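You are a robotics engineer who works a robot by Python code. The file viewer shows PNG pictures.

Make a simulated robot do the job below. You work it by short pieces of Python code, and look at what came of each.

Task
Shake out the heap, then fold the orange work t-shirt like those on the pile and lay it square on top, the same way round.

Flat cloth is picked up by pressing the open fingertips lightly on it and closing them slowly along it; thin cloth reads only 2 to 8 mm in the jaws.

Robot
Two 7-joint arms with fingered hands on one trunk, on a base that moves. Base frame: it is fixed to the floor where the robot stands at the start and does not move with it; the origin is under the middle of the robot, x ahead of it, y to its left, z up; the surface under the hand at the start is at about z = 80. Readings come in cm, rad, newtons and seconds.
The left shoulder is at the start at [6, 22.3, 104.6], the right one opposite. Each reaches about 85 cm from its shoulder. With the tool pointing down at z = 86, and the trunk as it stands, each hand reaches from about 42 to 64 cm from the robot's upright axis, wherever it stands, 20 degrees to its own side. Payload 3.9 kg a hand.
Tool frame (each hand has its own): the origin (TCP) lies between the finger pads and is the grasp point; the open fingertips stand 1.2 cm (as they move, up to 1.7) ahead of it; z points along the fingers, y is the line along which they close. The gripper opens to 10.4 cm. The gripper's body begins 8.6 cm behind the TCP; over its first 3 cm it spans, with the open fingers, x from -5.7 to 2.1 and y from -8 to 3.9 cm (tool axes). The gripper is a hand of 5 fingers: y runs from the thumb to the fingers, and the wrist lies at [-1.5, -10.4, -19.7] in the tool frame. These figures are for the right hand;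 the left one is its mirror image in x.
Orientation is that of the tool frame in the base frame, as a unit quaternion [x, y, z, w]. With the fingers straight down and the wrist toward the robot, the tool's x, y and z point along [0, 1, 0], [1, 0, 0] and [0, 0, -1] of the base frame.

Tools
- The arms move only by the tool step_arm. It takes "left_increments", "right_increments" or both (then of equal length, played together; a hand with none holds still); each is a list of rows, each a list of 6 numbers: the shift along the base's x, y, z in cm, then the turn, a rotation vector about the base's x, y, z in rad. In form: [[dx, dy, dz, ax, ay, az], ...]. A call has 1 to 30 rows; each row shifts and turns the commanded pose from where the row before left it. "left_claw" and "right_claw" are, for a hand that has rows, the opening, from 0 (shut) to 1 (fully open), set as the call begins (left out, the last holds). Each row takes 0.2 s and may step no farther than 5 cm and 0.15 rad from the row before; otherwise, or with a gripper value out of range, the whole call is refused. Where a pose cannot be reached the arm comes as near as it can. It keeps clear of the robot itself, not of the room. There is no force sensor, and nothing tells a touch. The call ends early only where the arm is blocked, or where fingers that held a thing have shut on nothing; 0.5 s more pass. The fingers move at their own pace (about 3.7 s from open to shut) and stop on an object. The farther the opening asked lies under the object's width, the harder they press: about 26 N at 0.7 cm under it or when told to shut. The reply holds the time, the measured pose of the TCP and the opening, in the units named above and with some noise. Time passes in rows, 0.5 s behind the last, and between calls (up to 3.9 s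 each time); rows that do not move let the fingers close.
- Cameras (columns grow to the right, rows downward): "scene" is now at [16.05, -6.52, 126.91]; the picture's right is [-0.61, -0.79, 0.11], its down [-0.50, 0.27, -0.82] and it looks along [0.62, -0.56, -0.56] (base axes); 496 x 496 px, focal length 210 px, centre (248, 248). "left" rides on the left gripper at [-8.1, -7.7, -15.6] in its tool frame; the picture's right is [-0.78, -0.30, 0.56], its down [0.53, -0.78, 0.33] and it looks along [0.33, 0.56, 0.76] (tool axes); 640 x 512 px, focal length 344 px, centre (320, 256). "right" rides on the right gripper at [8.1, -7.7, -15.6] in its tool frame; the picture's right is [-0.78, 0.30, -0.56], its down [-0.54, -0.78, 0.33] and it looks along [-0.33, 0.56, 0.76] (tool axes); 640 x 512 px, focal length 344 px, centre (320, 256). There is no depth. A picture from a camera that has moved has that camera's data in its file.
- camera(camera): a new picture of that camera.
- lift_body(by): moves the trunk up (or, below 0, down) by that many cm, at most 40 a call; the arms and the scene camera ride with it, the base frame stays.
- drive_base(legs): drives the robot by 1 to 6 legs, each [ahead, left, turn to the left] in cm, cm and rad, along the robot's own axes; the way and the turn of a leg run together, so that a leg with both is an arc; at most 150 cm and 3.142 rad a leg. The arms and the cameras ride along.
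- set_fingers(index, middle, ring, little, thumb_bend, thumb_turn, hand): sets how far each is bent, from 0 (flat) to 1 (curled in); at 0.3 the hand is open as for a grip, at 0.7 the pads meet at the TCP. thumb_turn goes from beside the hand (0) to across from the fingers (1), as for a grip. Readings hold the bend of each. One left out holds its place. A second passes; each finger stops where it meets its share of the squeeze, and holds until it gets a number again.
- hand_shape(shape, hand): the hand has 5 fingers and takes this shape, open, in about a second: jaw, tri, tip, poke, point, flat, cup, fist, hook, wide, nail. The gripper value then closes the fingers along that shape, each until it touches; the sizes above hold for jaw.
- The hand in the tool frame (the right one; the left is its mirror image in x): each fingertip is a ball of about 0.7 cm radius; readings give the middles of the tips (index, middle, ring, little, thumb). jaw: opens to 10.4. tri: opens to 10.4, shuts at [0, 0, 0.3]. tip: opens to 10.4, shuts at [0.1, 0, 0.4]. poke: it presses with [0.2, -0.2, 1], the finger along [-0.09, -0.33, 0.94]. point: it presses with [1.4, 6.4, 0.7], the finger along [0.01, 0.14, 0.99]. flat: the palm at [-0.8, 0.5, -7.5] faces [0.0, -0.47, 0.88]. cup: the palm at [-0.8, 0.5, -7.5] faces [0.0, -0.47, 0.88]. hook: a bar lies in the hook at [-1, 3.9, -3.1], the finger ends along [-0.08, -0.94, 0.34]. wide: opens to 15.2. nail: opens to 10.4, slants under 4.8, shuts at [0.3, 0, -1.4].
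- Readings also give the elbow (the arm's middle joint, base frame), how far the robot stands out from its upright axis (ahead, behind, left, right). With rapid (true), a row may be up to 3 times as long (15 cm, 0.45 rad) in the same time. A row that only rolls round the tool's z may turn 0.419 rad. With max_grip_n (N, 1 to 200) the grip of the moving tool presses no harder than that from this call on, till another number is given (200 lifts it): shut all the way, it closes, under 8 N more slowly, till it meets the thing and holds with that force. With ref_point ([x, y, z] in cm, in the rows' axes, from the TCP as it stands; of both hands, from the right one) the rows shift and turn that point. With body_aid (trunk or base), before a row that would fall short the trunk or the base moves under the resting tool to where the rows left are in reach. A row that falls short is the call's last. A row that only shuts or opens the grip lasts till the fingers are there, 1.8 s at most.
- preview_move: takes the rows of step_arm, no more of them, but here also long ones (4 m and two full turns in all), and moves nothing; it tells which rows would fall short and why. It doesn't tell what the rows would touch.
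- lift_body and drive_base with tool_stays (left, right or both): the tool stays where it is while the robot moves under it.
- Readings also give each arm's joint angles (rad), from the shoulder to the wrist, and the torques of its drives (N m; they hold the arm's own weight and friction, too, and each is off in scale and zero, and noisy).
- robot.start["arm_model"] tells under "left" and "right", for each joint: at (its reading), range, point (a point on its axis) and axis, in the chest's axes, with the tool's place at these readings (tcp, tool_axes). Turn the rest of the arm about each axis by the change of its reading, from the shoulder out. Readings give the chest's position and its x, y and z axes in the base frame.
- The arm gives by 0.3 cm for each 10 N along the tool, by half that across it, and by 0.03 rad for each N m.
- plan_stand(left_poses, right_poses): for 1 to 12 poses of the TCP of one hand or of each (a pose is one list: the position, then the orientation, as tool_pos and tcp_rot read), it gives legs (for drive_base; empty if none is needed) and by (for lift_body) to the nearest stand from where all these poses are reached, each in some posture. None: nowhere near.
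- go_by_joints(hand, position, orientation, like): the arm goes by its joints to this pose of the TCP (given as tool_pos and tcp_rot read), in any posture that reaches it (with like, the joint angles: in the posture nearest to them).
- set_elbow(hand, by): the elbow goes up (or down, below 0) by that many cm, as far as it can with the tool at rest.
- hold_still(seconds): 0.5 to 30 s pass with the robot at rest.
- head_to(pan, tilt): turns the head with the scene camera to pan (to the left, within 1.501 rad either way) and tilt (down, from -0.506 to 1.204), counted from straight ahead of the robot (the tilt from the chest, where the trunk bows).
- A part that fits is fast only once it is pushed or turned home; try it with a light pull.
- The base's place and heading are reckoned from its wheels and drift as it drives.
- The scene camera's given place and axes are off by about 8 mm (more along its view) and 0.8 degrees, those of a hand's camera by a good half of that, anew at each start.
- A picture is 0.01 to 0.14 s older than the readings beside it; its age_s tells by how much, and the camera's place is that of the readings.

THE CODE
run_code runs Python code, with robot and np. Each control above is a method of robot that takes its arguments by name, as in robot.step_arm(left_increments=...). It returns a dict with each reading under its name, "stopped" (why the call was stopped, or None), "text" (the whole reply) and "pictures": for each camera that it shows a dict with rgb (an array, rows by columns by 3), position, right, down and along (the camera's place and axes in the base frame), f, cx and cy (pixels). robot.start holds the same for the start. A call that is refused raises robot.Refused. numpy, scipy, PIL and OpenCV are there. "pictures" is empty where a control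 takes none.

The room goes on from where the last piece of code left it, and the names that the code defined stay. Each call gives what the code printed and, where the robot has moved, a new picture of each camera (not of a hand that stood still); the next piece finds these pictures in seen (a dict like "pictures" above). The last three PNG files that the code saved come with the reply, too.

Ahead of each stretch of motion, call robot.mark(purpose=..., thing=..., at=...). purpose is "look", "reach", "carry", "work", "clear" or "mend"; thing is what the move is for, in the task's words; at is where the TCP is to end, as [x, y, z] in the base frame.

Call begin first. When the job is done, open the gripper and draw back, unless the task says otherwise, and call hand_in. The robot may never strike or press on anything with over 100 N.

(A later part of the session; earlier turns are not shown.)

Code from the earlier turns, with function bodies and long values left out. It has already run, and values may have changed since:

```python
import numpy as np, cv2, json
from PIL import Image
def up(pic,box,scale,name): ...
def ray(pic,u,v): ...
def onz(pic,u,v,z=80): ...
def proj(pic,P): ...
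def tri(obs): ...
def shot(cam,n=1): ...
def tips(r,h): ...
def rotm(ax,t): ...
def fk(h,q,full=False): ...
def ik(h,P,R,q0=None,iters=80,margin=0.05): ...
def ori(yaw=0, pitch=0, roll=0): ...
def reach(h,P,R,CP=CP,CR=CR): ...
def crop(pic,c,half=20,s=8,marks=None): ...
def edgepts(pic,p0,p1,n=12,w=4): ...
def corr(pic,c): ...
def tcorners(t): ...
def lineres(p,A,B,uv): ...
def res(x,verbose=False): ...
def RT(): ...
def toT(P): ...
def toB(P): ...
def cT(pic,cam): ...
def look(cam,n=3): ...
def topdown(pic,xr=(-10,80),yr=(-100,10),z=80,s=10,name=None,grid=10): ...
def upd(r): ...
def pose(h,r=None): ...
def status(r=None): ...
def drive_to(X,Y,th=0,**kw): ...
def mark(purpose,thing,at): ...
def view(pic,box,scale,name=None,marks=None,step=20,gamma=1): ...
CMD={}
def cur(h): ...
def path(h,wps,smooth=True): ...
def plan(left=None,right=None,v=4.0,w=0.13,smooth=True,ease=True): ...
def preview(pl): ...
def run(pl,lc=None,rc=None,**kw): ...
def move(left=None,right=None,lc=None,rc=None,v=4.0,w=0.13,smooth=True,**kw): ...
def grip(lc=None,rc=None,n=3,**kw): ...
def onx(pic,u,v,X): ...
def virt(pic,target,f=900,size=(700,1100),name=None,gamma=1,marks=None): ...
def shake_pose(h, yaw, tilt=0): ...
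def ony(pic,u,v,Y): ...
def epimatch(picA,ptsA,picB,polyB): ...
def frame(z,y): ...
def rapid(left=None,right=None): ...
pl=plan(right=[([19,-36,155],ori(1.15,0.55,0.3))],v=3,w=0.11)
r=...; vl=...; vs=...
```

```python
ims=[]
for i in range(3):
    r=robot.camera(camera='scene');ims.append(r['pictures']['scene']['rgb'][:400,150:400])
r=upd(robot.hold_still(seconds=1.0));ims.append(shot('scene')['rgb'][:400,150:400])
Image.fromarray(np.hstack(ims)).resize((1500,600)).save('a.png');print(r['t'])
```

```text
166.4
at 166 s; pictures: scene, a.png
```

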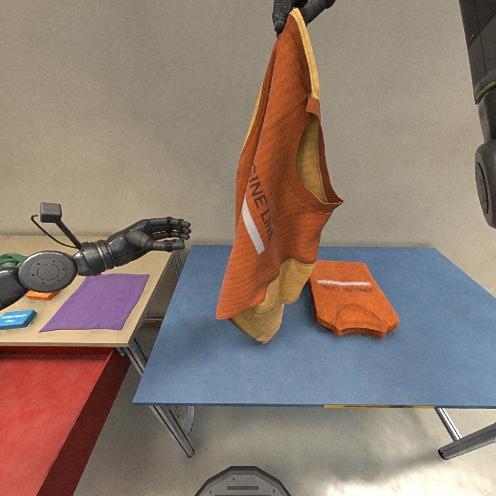

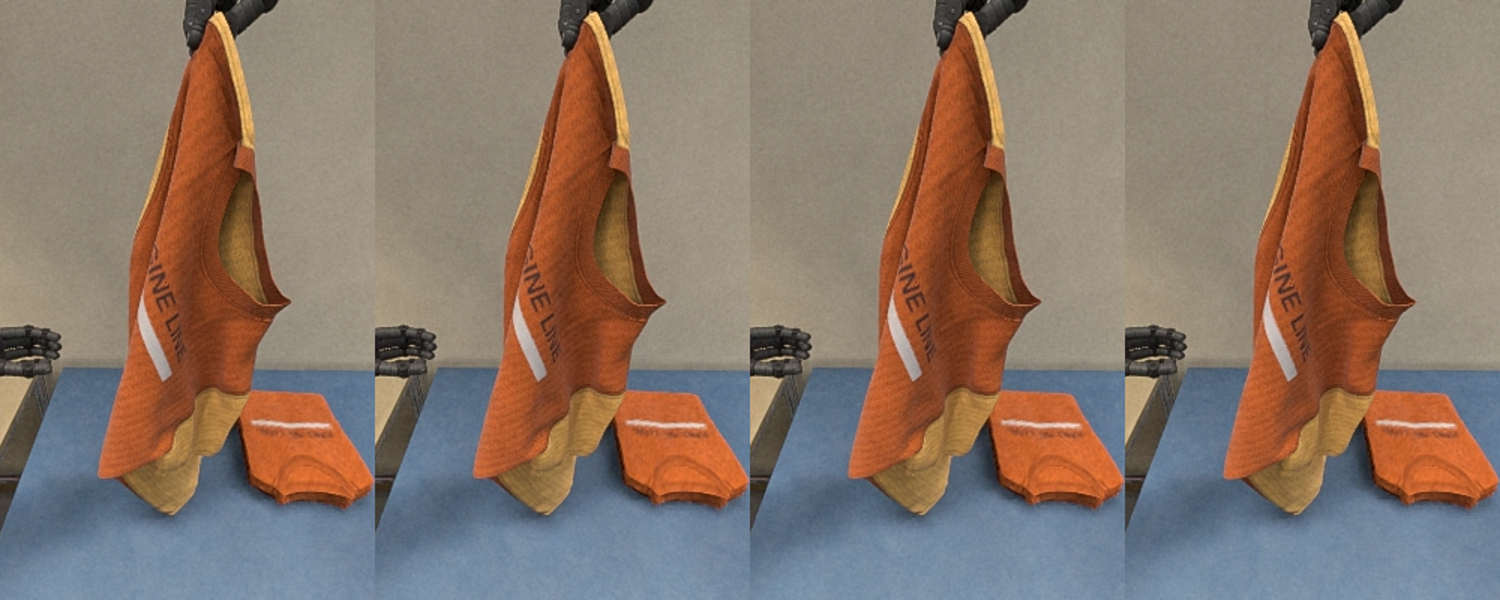

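```python
for tgt in [([19,-38,157],ori(-0.5,0.3,0.2)),([18,-38,157],ori(-0.4,0.35,0.2)),([18,-39,156],ori(-0.3,0.35,0.25))]:
    pl=plan(right=[tgt],v=3,w=0.1)
    r=preview(pl)
    if 'every row' in r['text']:
        mark('work','t-shirt (turn its free shoulder to the left hand)',tgt[0])
        r=run(pl);status();break
```

```text
preview: every row is in reach
right fingertips at the last pose, as now bent (base frame): [[55.4, -33.7, 156.8], [54.2, -34.9, 156.5], [52.6, -35.8, 156.5], [51.2, -36.9, 157.3], [54.1, -33.5, 156.4]]
left [ 16.84 -16.91 122.99] yaw,pitch,roll [ 0.07  0.   -1.48] open 5.8 q [1.274, 1.251, -1.335, 2.077, 1.972, -0.087, 1.004] elbow [-17.  23. 124.]
right [ 19.08 -37.78 157.03] yaw,pitch,roll [-0.51  0.3   0.2 ] open 0.0 q [2.449, 0.138, -1.381, 0.939, 1.223, -1.854, 1.166] elbow [ -8. -55. 152.]
t 170.9 base [-29.8 -30.4] 0.0 trunk [-38.1, 1.1] out [53.0, 31.0, 60.0, 32.0] stopped None
at 171 s; pictures: scene, right
```

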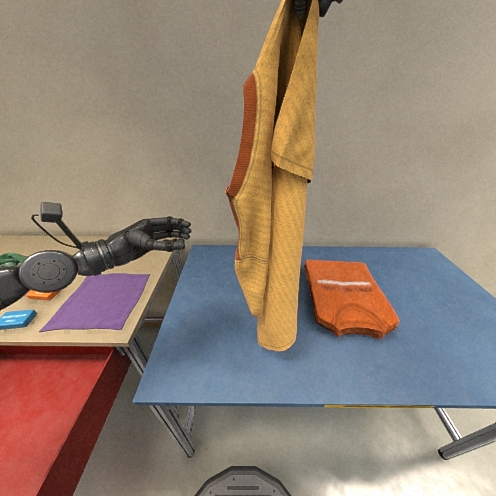

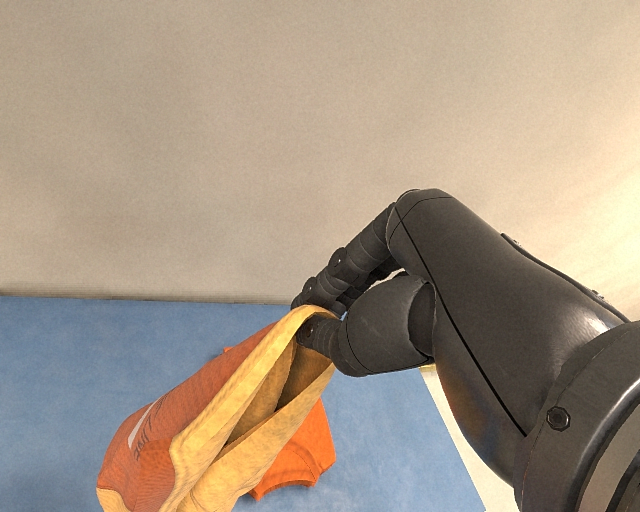

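```python
Cs=look('scene',1);Cl=look('left',1)
vl,a=virt(Cl,[15,-30,124],800,(700,900),gamma=.9);vs,b=virt(Cs,[15,-30,124],1100,(700,900),gamma=.8)
Image.fromarray(np.hstack([a,b])).save('a.png')
```

```text
at 173 s; pictures: a.png
```

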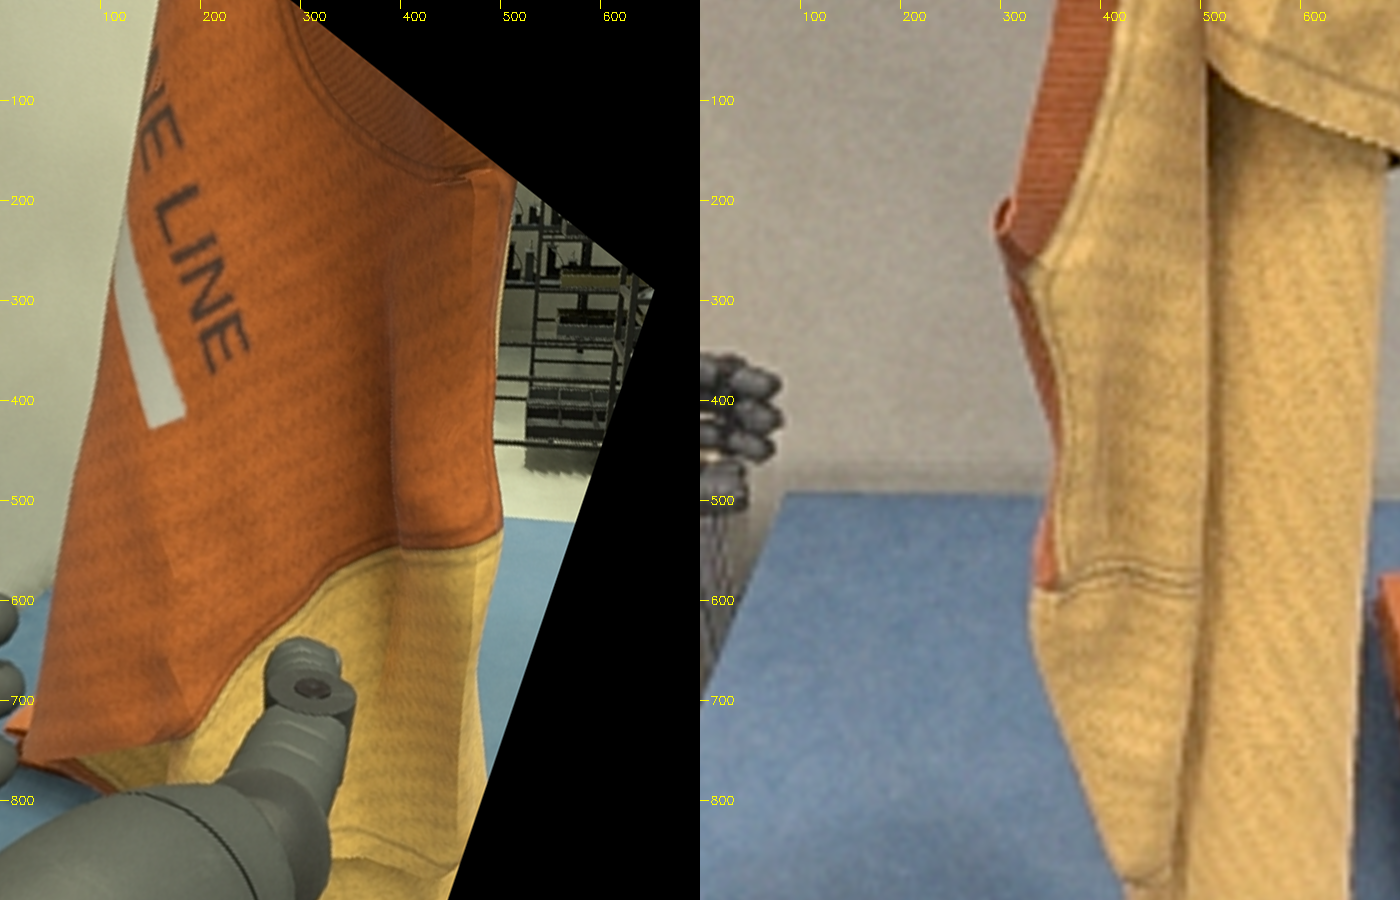

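```python
print('sh end',tri([(vl,502,530),(vs,358,590)]));print('neck base',tri([(vl,514,183),(vs,325,270)]))
print('mid',tri([(vl,495,400),(vs,358,440)]))
epimatch(vl,[(470,547),(430,549),(398,546),(350,562)],vs,[(358,590),(385,587),(410,578),(430,577),(460,585),(497,588)])
Cr=look('right',1);topdown(Cr,(0,35),(-50,-15),124,22,'a.png',grid=5);
```

```text
sh end (array([  9.57, -30.41, 121.32]), array([0.06, 0.06]))
neck base (array([  9.97, -29.36, 133.41]), array([0.46, 0.46]))
mid (array([ 10.38, -30.26, 126.64]), array([0.68, 0.68]))
(470, 547) [ 10.63 -30.41 120.5 ] 0.0 [358. 590.]
(430, 549) [ 12.26 -31.99 119.55] 0.0 [398. 582.]
(398, 546) [ 14.16 -35.93 117.75] 0.0 [491. 587.]
(350, 562) [ 16.33 -36.44 116.26] 0.27 [495. 588.]
at 173 s; pictures: a.png
```

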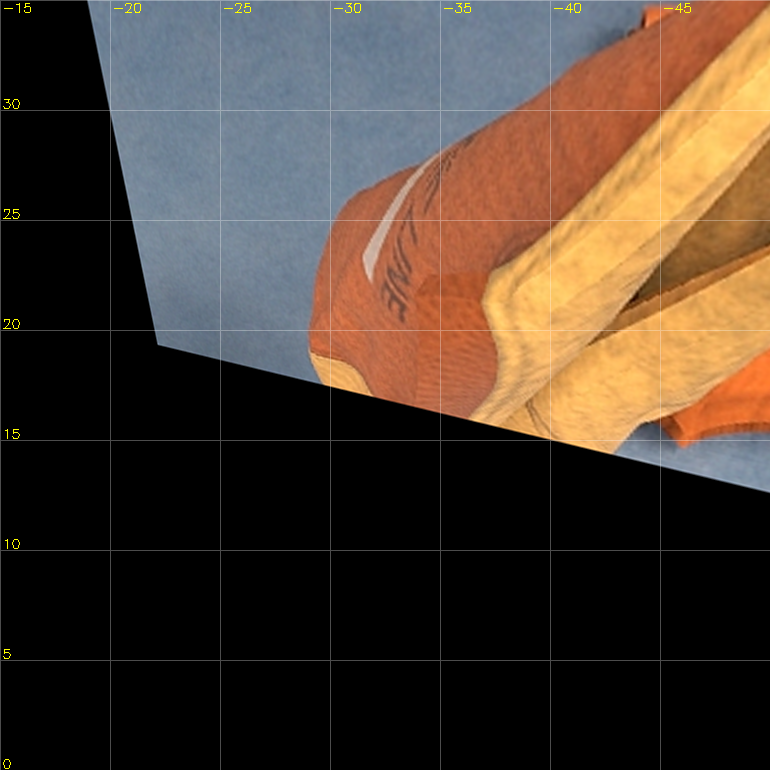

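```python
G=np.array([11.3,-31.5,123.0])
for yw,tl in [(-0.8,0.1),(-0.95,0.1),(-1.1,0.1)]:
    Rg=shake_pose('left',yw,tl)
    pl=plan(left=[(G-6*Rg[:,2],Rg),(G,Rg)],v=[3,2]);print(yw,tl);r=preview(pl)
```

```text
-0.8 0.1
preview: left hand would fall short: row 4, 5, 6, 7 (row 4: joint 4 at its end (1 is at the shoulder); short by 2.0 cm and 0.087 rad; another posture of the arm reaches the last pose; with body_aid the robot looks for a place from which the rows are in reach)
left fingertips at the last pose, as now bent (base frame): [[53.1, -24.2, 123.6], [53.0, -24.1, 121.9], [52.8, -23.6, 120.3], [52.4, -22.2, 118.8], [46.3, -26.9, 123.1]]
-0.95 0.1
preview: left hand would fall short: row 4, 5, 6 (row 4: joint 4 at its end (1 is at the shoulder); short by 1.7 cm and 0.07 rad; another posture of the arm reaches the last pose; with body_aid the robot looks for a place from which the rows are in reach)
left fingertips at the last pose, as now bent (base frame): [[53.2, -24.8, 123.5], [53.1, -24.6, 121.9], [53.0, -24.0, 120.3], [52.8, -22.7, 118.8], [46.0, -26.4, 123.1]]
-1.1 0.1
preview: left hand would fall short: row 4, 5 (row 4: joint 4 at its end (1 is at the shoulder); short by 1.1 cm and 0.035 rad; another posture of the arm reaches the last pose; with body_aid the robot looks for a place from which the rows are in reach)
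left fingertips at the last pose, as now bent (base frame): [[53.2, -25.3, 123.5], [53.2, -25.1, 121.9], [53.1, -24.6, 120.3], [53.2, -23.2, 118.8], [45.9, -25.9, 123.1]]
at 173 s; pictures: scene
```

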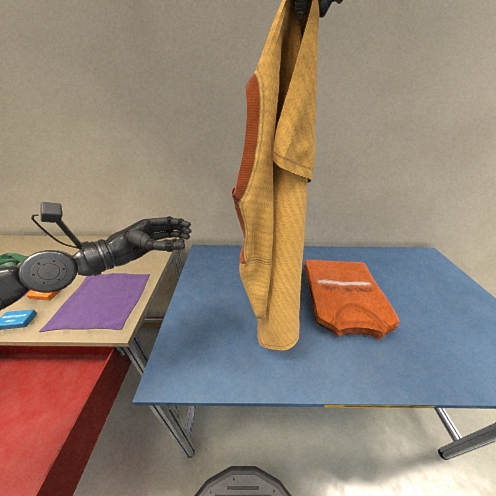

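```python
G=np.array([15.3,-33.5,122.0]);Rg=shake_pose('left',-0.95,0.1)
pl=plan(left=[(G-7*Rg[:,2],Rg)],right=[([23,-40,156],ori(-0.5,0.32,0.2))],v=2,w=0.1);r=preview(pl)
if 'every row' in r['text']:
    mark('reach','free shoulder of the t-shirt',G)
    r=run(pl,lc=0.45);status()
```

```text
preview: left hand would fall short: row 7, 8 (row 7: joint 4 at its end (1 is at the shoulder); short by 1.8 cm and 0.087 rad; the last pose is in reach with the trunk moved by -20.0 cm; with body_aid the robot looks for a place from which the rows are in reach)
left fingertips at the last pose, as now bent (base frame): [[54.4, -21.3, 123.3], [54.4, -21.2, 121.6], [54.3, -20.6, 120.0], [54.1, -19.3, 118.6], [47.3, -22.9, 122.8]]
right fingertips at the last pose, as now bent (base frame): [[58.4, -37.0, 155.9], [57.2, -38.3, 155.6], [55.6, -39.1, 155.5], [54.2, -40.2, 156.4], [57.1, -36.8, 155.4]]
at 173 s; pictures: scene
```

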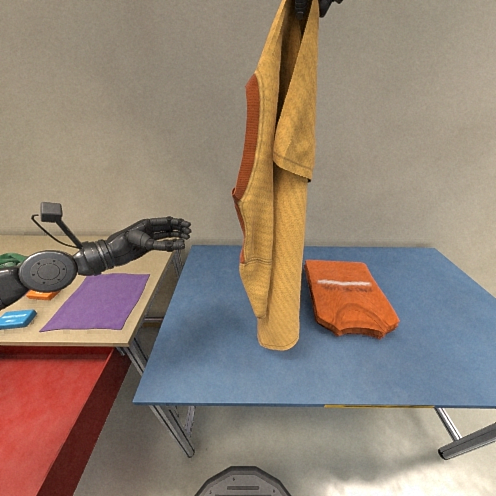

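```python
Rg=shake_pose('left',-1.1,0.1)
pl=plan(left=[(G+[-1.6,6.3,.5],Rg)],right=[([23.5,-40,156],ori(-0.5,0.35,0.2))],v=2,w=0.1);r=preview(pl)
if 'every row' in r['text']:
    mark('reach','free shoulder of the t-shirt',G)
    r=run(pl,lc=0.45);status()
```

```text
preview: every row is in reach
left fingertips at the last pose, as now bent (base frame): [[57.0, -22.2, 123.1], [57.0, -22.0, 121.4], [56.9, -21.4, 119.8], [57.0, -20.1, 118.4], [49.7, -22.7, 122.6]]
right fingertips at the last pose, as now bent (base frame): [[58.9, -37.2, 155.8], [57.7, -38.4, 155.6], [56.1, -39.3, 155.5], [54.7, -40.3, 156.3], [57.5, -37.0, 155.4]]
left [ 13.57 -27.24 122.56] yaw,pitch,roll [ 0.47 -0.   -1.47] open 4.65 q [0.6, 0.55, -0.67, 2.45, 0.099, -1.143, 2.227] elbow [-12.   8. 104.]
right [ 23.63 -39.82 155.98] yaw,pitch,roll [-0.5   0.35  0.2 ] open 0.0 q [2.391, 0.154, -1.41, 0.901, 1.157, -1.747, 1.11] elbow [ -7. -56. 151.]
t 176.1 base [-29.8 -30.4] 0.0 trunk [-38.1, 1.1] out [56.0, 31.0, 46.0, 33.0] stopped None
at 176 s; pictures: scene, right, left
```

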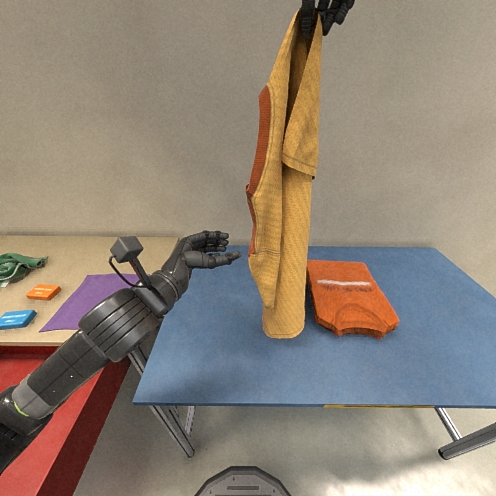

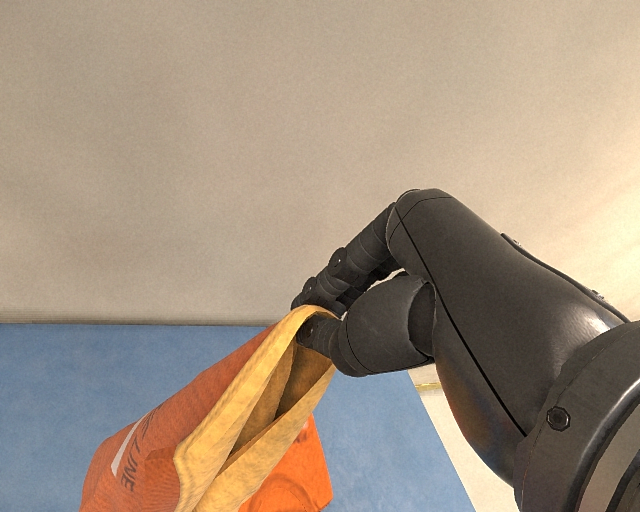

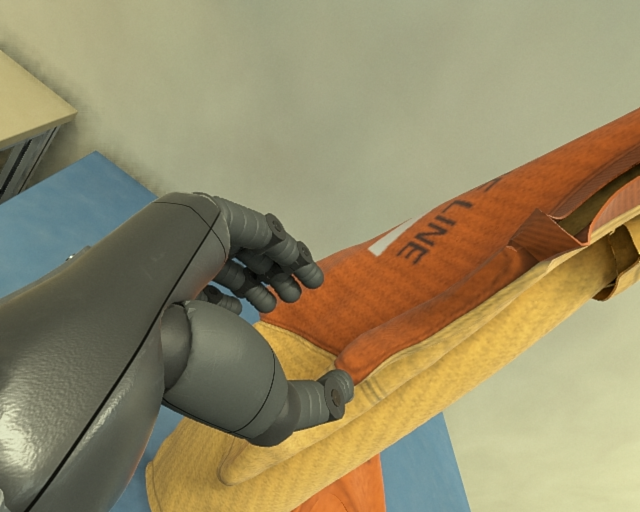

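```python
Cs=look('scene',1);Cl=look('left',1)
vl,a=virt(Cl,G,800,(700,800),gamma=.8);vs,b=virt(Cs,G,1500,(700,800),gamma=.8)
Image.fromarray(np.hstack([a,b])).save('a.png')
```

```text
at 180 s; pictures: a.png
```

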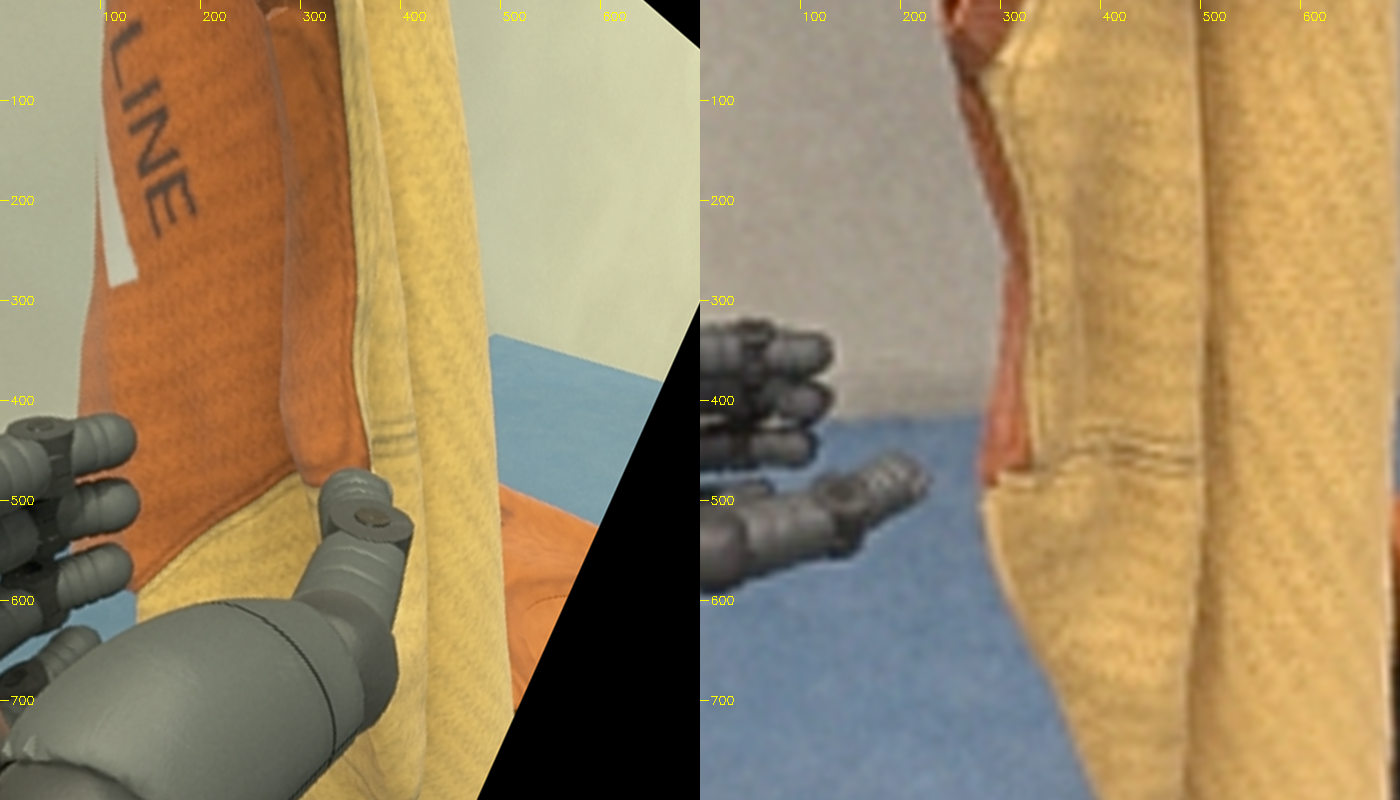

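```python
e=tri([(vl,372,466),(vs,332,466)]);print(e,tri([(vl,358,380),(vs,328,390)]))
G=e[0]+np.array([1.7,-0.9,1.9]);print(G)
Rg=shake_pose('left',-0.85,0.1)
pl=plan(left=[(G+[-1.6,2.2,.2],shake_pose('left',-0.95,0.1)),(G,Rg)],v=2,w=0.1);r=preview(pl)
if 'every row' in r['text']:
    r=run(pl,lc=0.42);status()
    Cl=look('left',1);vl,a=virt(Cl,G,700,(800,800),gamma=.8,name='a.png')
```

```text
(array([ 13.88, -32.87, 120.62]), array([0.01, 0.01])) (array([ 14.33, -32.79, 123.13]), array([0.05, 0.05]))
[ 15.58 -33.77 122.52]
preview: every row is in reach
left fingertips at the last pose, as now bent (base frame): [[55.7, -28.3, 123.1], [55.6, -28.1, 121.4], [55.5, -27.6, 119.9], [55.3, -26.2, 118.4], [49.9, -30.2, 122.5]]
left [ 15.46 -33.82 122.55] yaw,pitch,roll [ 0.72 -0.   -1.47] open 4.42 q [0.67, 0.162, -0.904, 2.293, -0.384, -1.468, 2.253] elbow [ -8.  -4. 102.]
right [ 23.55 -39.94 155.96] yaw,pitch,roll [-0.5   0.35  0.2 ] open 0.0 q [2.405, 0.159, -1.443, 0.908, 1.189, -1.735, 1.119] elbow [ -7. -56. 151.]
t 182.3 base [-29.8 -30.4] 0.0 trunk [-38.1, 1.1] out [56.0, 31.0, 34.0, 33.0] stopped None
at 183 s; pictures: scene, left, a.png
```

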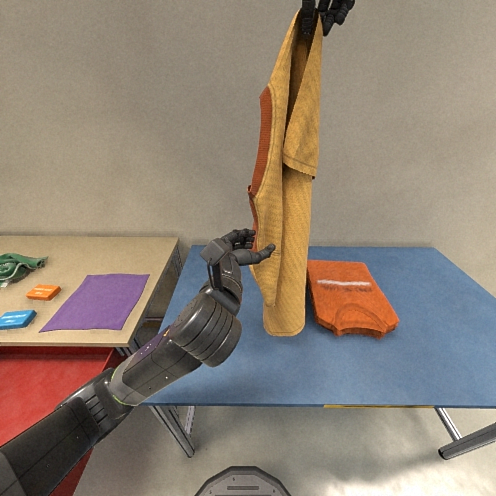

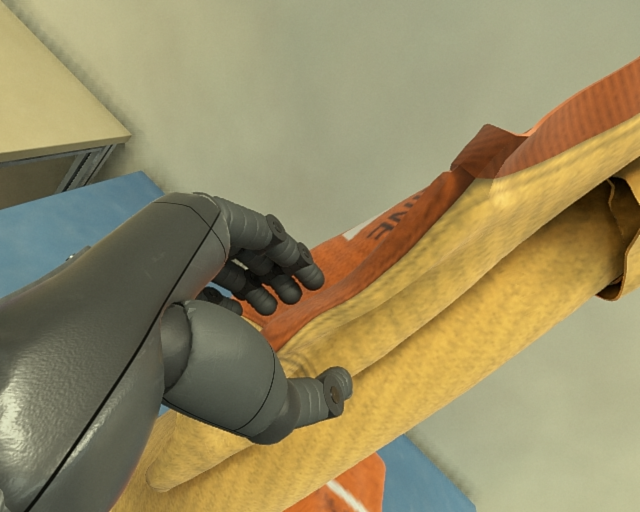

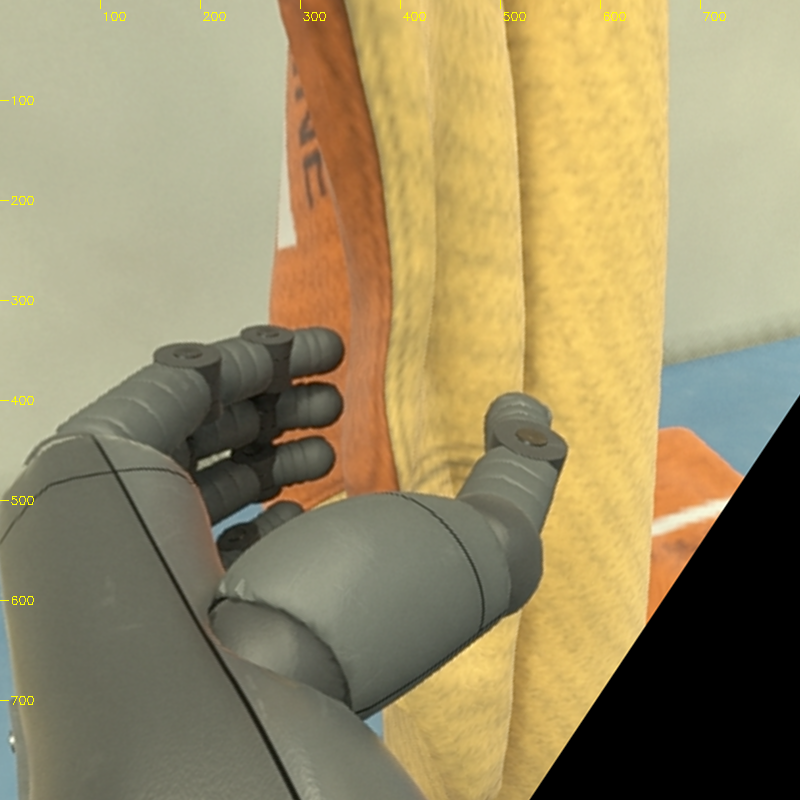

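```python
r=grip(lc=0,n=1);print(r['left_opening'],r['left_fingertips'])
pl=plan(left=[([20,-19,135],ori(0.25,0.3,-0.85)),([22,-10.5,154],ori(0,0.6,-0.2))],right=[([23,-44,154],ori(-0.25,0.5,0.2)),([22,-45.5,154],ori(0,0.6,0.2))],v=3.5,w=0.12)
print(np.linalg.norm(pl['left'][1]-pl['right'][1],axis=1).round(1))
r=preview(pl)
if 'every row' in r['text']:
    mark('work','t-shirt (spread it by the shoulders)',[22,-10.5,154])
    r=run(pl);status()
```

```text
0.0 [[-0.67, 0.38, 0.4], [0.99, 0.1, 0.37], [2.71, -0.08, 0.07], [4.34, 0.26, -1.11], [-0.03, -0.89, 0.37]]
[35.  34.3 33.2 32.4 31.9 31.6 31.5 31.5 31.7 32.1 32.5 33.1 33.8 34.6
 35. ]
preview: every row is in reach
left fingertips at the last pose, as now bent (base frame): [[67.3, -10.3, 154.0], [67.9, -8.8, 153.6], [68.4, -7.2, 153.4], [68.8, -5.4, 154.4], [66.7, -9.4, 153.2]]
right fingertips at the last pose, as now bent (base frame): [[55.3, -41.4, 153.9], [54.9, -43.1, 153.7], [54.0, -44.6, 153.5], [53.0, -46.1, 154.3], [54.2, -41.9, 153.2]]
left [ 21.91 -10.53 153.98] yaw,pitch,roll [-0.   0.6 -0.2] open 0.0 q [1.901, 0.562, -0.667, 1.504, 0.941, -1.655, 0.654] elbow [ -3.   8. 137.]
right [ 22.12 -45.48 153.97] yaw,pitch,roll [-0.01  0.6   0.21] open 0.0 q [2.244, 0.66, -1.271, 1.508, 1.234, -1.354, 0.913] elbow [ -8. -71. 144.]
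t 189.0 base [-29.8 -30.4] 0.0 trunk [-38.1, 1.1] out [55.0, 31.0, 47.0, 48.0] stopped None
at 189 s; pictures: scene, right, left
```

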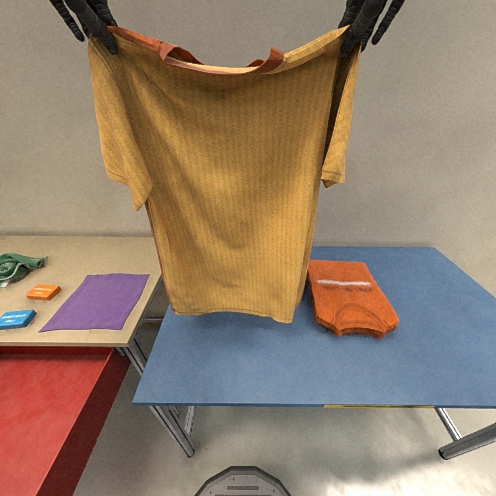

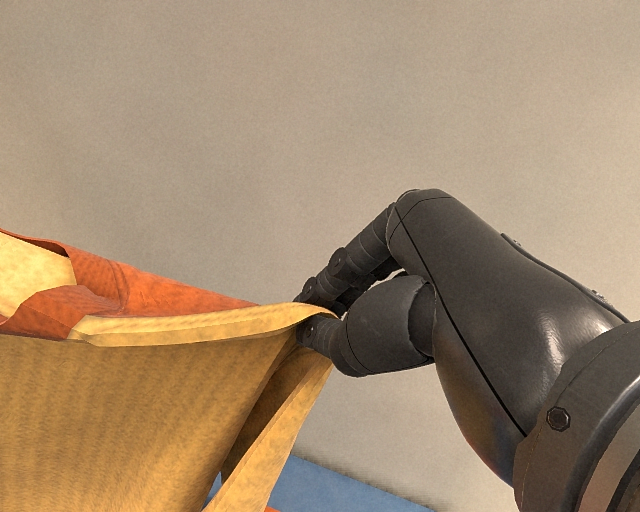

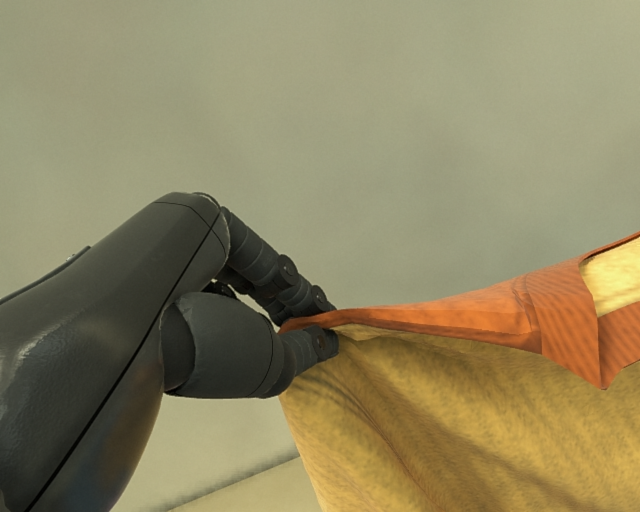

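```python
Cs=look('scene',2)
def frontmap(pic,X,yr=(-60,5),zr=(78,162),s=12,name=None):
    H=int((zr[1]-zr[0])*s);W=int((yr[1]-yr[0])*s)
    Z=zr[1]-(np.arange(H)+.5)/s;Y=yr[1]-(np.arange(W)+.5)/s
    P=np.stack([np.full((H,W),float(X)),np.repeat(Y[None],H,0),np.repeat(Z[:,None],W,1)],-1)
    uv=proj(pic,P).astype(np.float32)-.5
    im=cv2.remap(pic['rgb'],uv[...,0],uv[...,1],cv2.INTER_CUBIC)
    for z in range(80,int(zr[1]),10): cv2.line(im,(0,int((zr[1]-z)*s)),(W,int((zr[1]-z)*s)),(200,200,200),1);cv2.putText(im,str(z),(2,int((zr[1]-z)*s)-2),0,.45,(255,255,0),1)
    for y in range(-100,20,10): cv2.line(im,(int((yr[1]-y)*s),0),(int((yr[1]-y)*s),H),(200,200,200),1);cv2.putText(im,str(y),(int((yr[1]-y)*s)+2,12),0,.45,(255,255,0),1)
    if name:Image.fromarray(im).save(name)
frontmap(Cs,22.5,name='a.png')
```

```text
at 193 s; pictures: a.png
```

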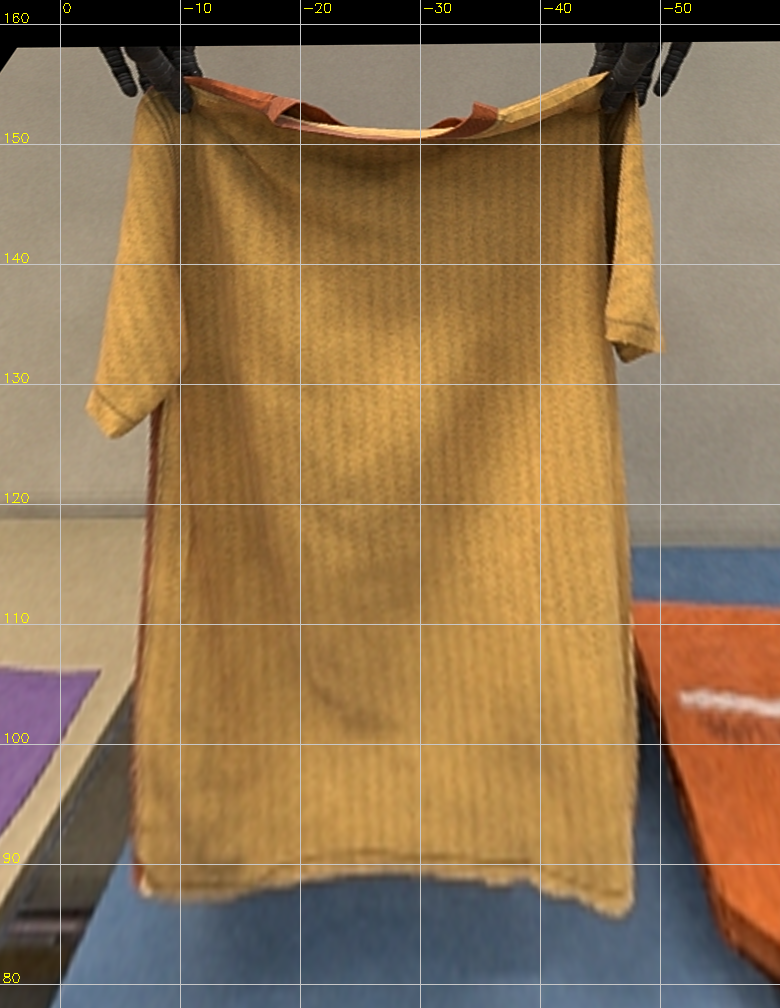

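```python
pl=plan(left=[([21,-9.2,155],ori(0.45,0.45,-0.1))],right=[([21,-46.2,155],ori(-0.45,0.45,0.1))],v=2,w=0.1)
r=preview(pl)
if 'every row' in r['text']:
    mark('work','t-shirt (shake it out)',[21,-9.2,155])
    r=run(pl)
    rows=[[-3,0,-11],[0,0,0],[3,0,11],[0,0,0]]*2
    r=rapid(left=rows,right=rows);status();print(r['left_fingertips'],r['right_fingertips'])
```

```text
preview: every row is in reach
left fingertips at the last pose, as now bent (base frame): [[67.2, -8.6, 154.9], [66.9, -7.0, 154.6], [66.6, -5.3, 154.7], [66.2, -3.6, 155.8], [66.2, -8.1, 154.3]]
right fingertips at the last pose, as now bent (base frame): [[54.3, -42.1, 154.8], [53.1, -43.4, 154.7], [51.6, -44.2, 154.7], [50.1, -45.1, 155.7], [52.9, -42.0, 154.3]]
left [ 20.92  -9.2  154.97] yaw,pitch,roll [ 0.45  0.45 -0.1 ] open 0.0 q [2.375, 0.496, -1.382, 1.29, 1.101, -1.78, 1.021] elbow [ -9.   6. 148.]
right [ 21.05 -46.07 154.94] yaw,pitch,roll [-0.45  0.45  0.1 ] open 0.0 q [2.445, 0.384, -1.508, 1.241, 1.19, -1.742, 1.121] elbow [ -9. -63. 151.]
t 197.2 base [-29.8 -30.3] 0.0 trunk [-38.1, 1.1] out [54.0, 31.0, 44.0, 40.0] stopped None
[[-0.67, 0.38, 0.4], [0.99, 0.1, 0.37], [2.71, -0.08, 0.07], [4.34, 0.26, -1.11], [-0.04, -0.83, 0.4]] [[0.69, 0.39, 0.33], [-0.98, 0.31, 0.43], [-2.73, 0.08, -0.04], [-4.33, 0.28, -1.15], [-0.18, -0.79, 0.26]]
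at 197 s; pictures: scene, right, left
```

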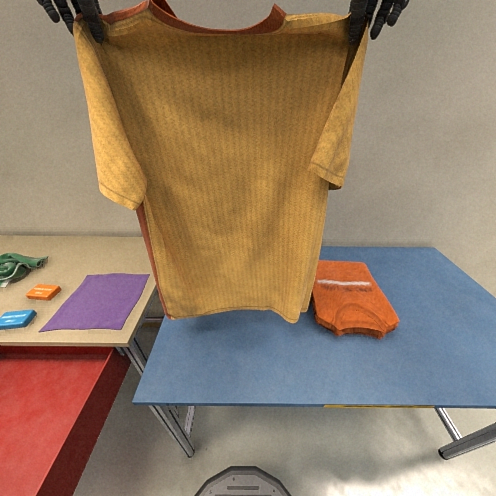

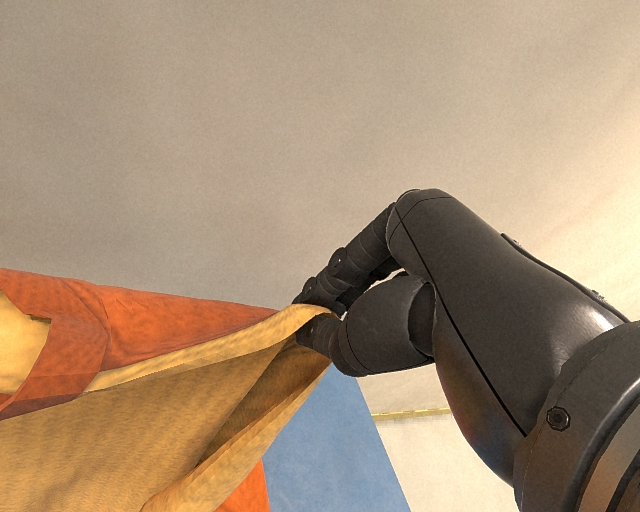

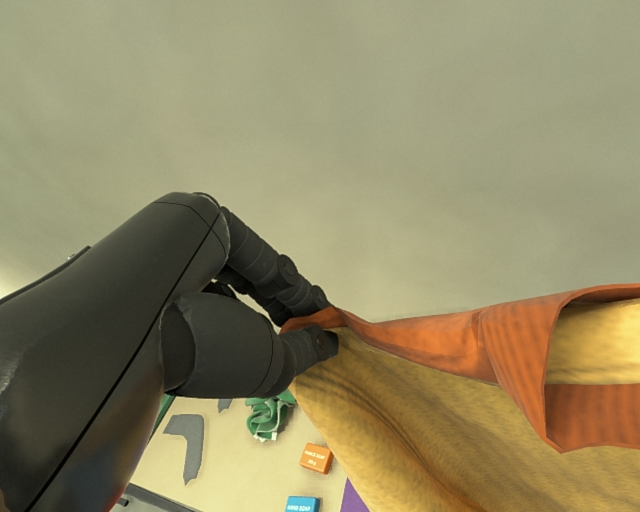

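```python
mark('work','t-shirt (lay it flat, print down)',[-7,-9.2,95])
r=drive_to(-48,-28);CMD.clear();status()
pL=pose('left')[0];pR=pose('right')[0]
pl=plan(left=[([-6,-9,152],ori(0.4,0.35,-0.1)),([-7,-9,130],ori(0.3,0.2,-0.15))],right=[([-6,-46,152],ori(-0.4,0.35,0.1)),([-7,-46,130],ori(-0.3,0.2,0.15))],v=3.2,w=0.1)
r=preview(pl)
```

```text
left [  2.54  -6.84 155.  ] yaw,pitch,roll [ 0.45  0.45 -0.1 ] open 0.0 q [2.375, 0.496, -1.382, 1.292, 1.1, -1.778, 1.023] elbow [-27.   8. 148.]
right [  2.67 -43.73 154.99] yaw,pitch,roll [-0.45  0.45  0.1 ] open 0.0 q [2.445, 0.386, -1.508, 1.244, 1.189, -1.742, 1.122] elbow [-27. -61. 151.]
t 199.7 base [-48.2 -28. ] 0.001 trunk [-38.0, 1.1] out [53.0, 31.0, 44.0, 40.0] stopped None
preview: every row is in reach
left fingertips at the last pose, as now bent (base frame): [[41.2, 1.6, 129.8], [41.2, 3.3, 129.5], [41.1, 5.0, 129.5], [41.3, 6.8, 130.6], [40.2, 2.4, 129.4]]
right fingertips at the last pose, as now bent (base frame): [[28.2, -31.6, 129.8], [27.3, -33.0, 129.5], [25.8, -34.1, 129.6], [24.7, -35.5, 130.6], [26.8, -31.7, 129.5]]
at 200 s; pictures: scene, right, left
```

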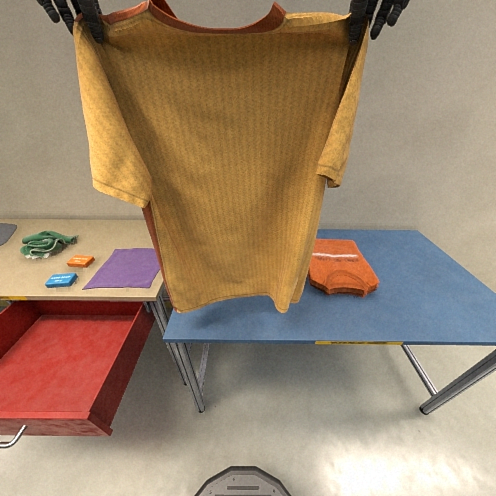

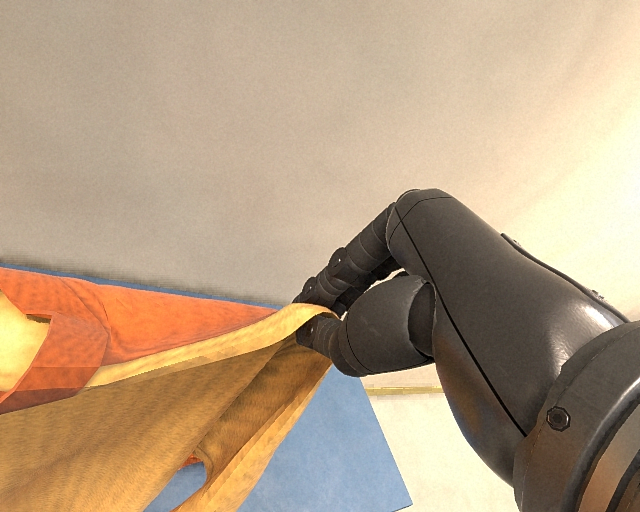

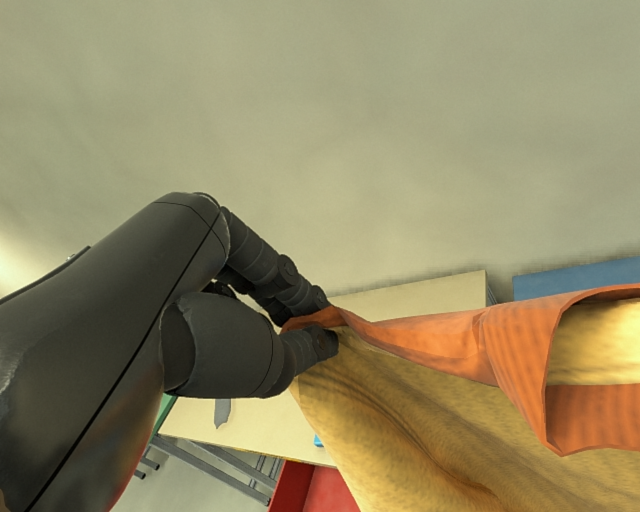

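```python
pl=plan(left=[([-7,-9,152],ori(0.4,0.35,-0.1)),([-7,-9,132],ori(0.35,0.25,-0.1)),([-5,-9,117],ori(0.3,0.2,-0.1))],right=[([-7,-46,152],ori(-0.4,0.35,0.1)),([-7,-46,132],ori(-0.35,0.25,0.1)),([-5,-46,117],ori(-0.3,0.2,0.1))],v=3.5,w=0.1)
r=preview(pl)
if 'every row' in r['text']:
    r=run(pl);r=upd(robot.lift_body(by=-21));CMD.clear();status();print(r['chest position'],r['chest axes'])
```

```text
preview: every row is in reach
left fingertips at the last pose, as now bent (base frame): [[43.0, 0.9, 116.7], [43.0, 2.6, 116.5], [42.9, 4.3, 116.6], [43.1, 6.0, 117.8], [42.0, 1.6, 116.4]]
right fingertips at the last pose, as now bent (base frame): [[30.0, -32.4, 116.7], [29.1, -33.8, 116.6], [27.6, -34.8, 116.7], [26.6, -36.2, 117.8], [28.6, -32.4, 116.5]]
left [-5.1  -9.1  96.07] yaw,pitch,roll [ 0.3   0.21 -0.1 ] open 0.0 q [1.578, 0.862, -0.993, 2.477, 0.937, -1.993, 1.581] elbow [-20.  18. 102.]
right [ -5.05 -45.93  96.12] yaw,pitch,roll [-0.3   0.2   0.09] open 0.0 q [1.592, 0.829, -1.009, 2.466, 0.939, -2.018, 1.597] elbow [-19. -73. 102.]
t 211.5 base [-48.2 -28. ] 0.001 trunk [-17.0, 22.1] out [47.0, 43.0, 54.0, 53.0] stopped None
[-2.45, -0.85, 105.22] [[0.9169, -0.3593, -0.1739], [0.3648, 0.9311, -0.0001], [0.1619, -0.0634, 0.9848]]
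at 212 s; pictures: scene, right, left
```

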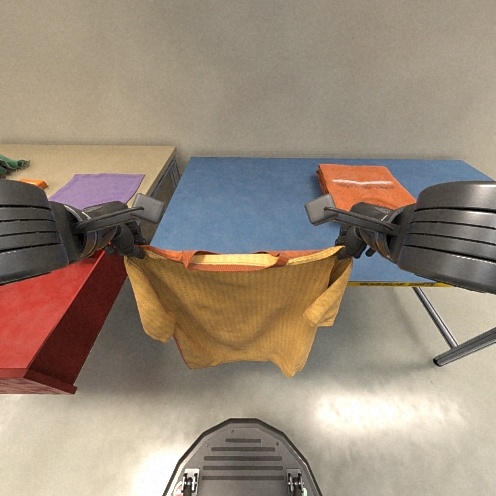

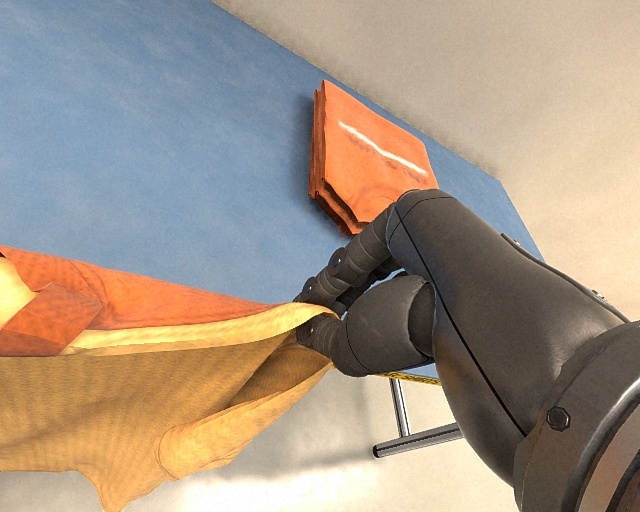

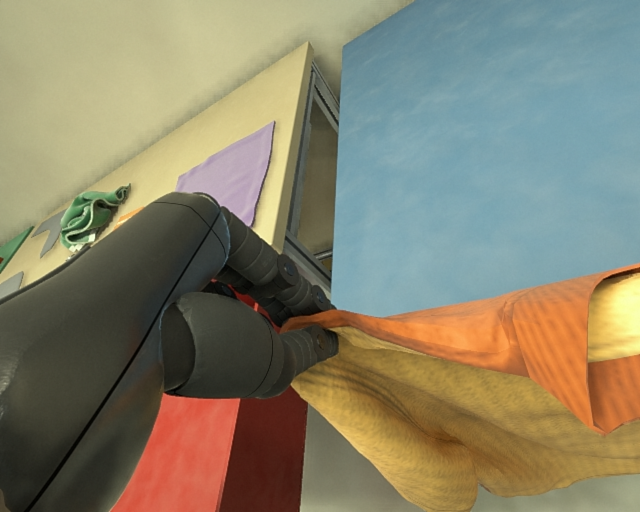

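```python
pl=plan(left=[([8,-9,90],ori(0.25,0.15,-0.1)),([24,-9,87],ori(0.15,0.1,-0.1))],right=[([8,-46,90],ori(-0.25,0.15,0.1)),([24,-46,87],ori(-0.15,0.1,0.1))],v=2.5,w=0.1)
r=preview(pl)
if 'every row' in r['text']:
    mark('work','t-shirt (lay it flat, print down)',[60,-9,84])
    r=run(pl);status()
```

```text
preview: every row is in reach
left fingertips at the last pose, as now bent (base frame): [[70.0, -9.7, 86.6], [70.2, -8.0, 86.4], [70.4, -6.3, 86.5], [71.0, -4.7, 87.7], [69.1, -8.8, 86.4]]
right fingertips at the last pose, as now bent (base frame): [[56.9, -42.9, 86.6], [56.2, -44.4, 86.4], [55.0, -45.7, 86.6], [54.2, -47.3, 87.6], [55.5, -43.2, 86.5]]
left [24.09 -9.02 86.95] yaw,pitch,roll [ 0.15  0.09 -0.1 ] open 0.0 q [1.539, 0.522, -1.161, 1.248, 0.82, -1.218, 0.873] elbow [-13.   9.  99.]
right [ 24.07 -45.99  86.83] yaw,pitch,roll [-0.15  0.1   0.11] open 0.0 q [1.548, 0.518, -1.185, 1.257, 0.819, -1.21, 0.899] elbow [-13. -65. 100.]
t 216.2 base [-48.2 -28. ] 0.001 trunk [-17.0, 22.1] out [76.0, 42.0, 45.0, 45.0] stopped None
at 216 s; pictures: scene, right, left
```

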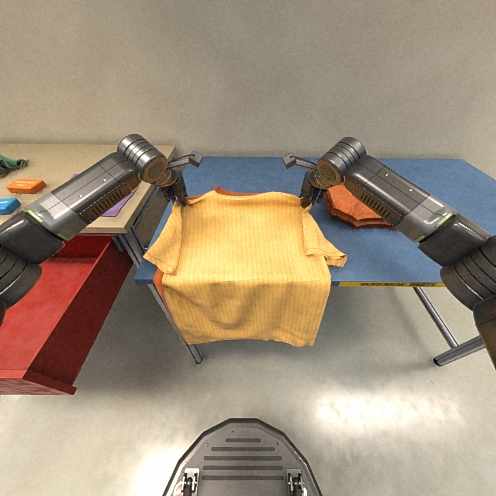

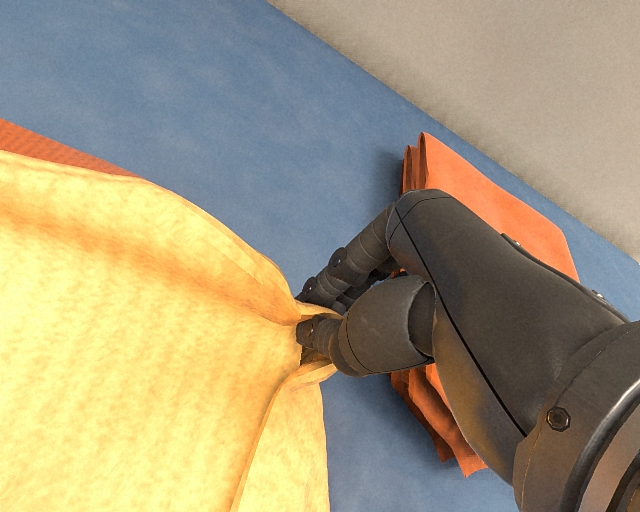

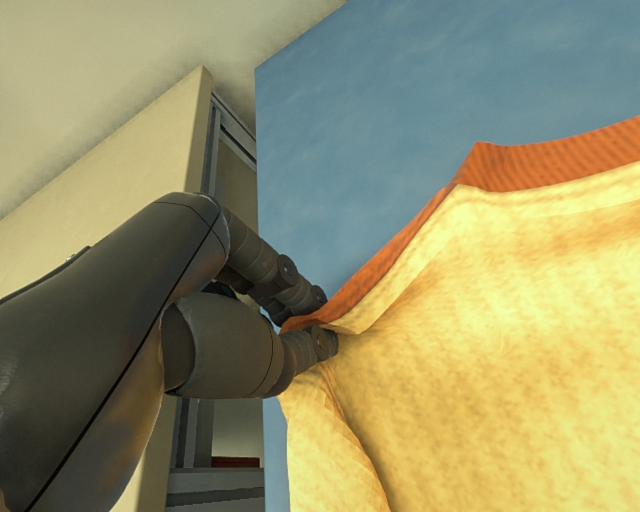

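```python
r=drive_to(-21,-28);CMD.clear();status()
Cs=look('scene',2);topdown(Cs,(-20,80),(-90,15),80.5,9,'a.png');
```

```text
left [50.77 -9.3  87.14] yaw,pitch,roll [ 0.15  0.1  -0.1 ] open 0.0 q [1.539, 0.525, -1.161, 1.257, 0.817, -1.22, 0.876] elbow [13.  9. 99.]
right [ 50.59 -46.42  87.08] yaw,pitch,roll [-0.16  0.1   0.1 ] open 0.0 q [1.548, 0.522, -1.183, 1.264, 0.817, -1.211, 0.901] elbow [ 13. -65. 100.]
t 221.7 base [-21.7 -27.8] -0.004 trunk [-17.0, 22.1] out [76.0, 42.0, 45.0, 45.0] stopped None
at 222 s; pictures: scene, right, left, a.png
```

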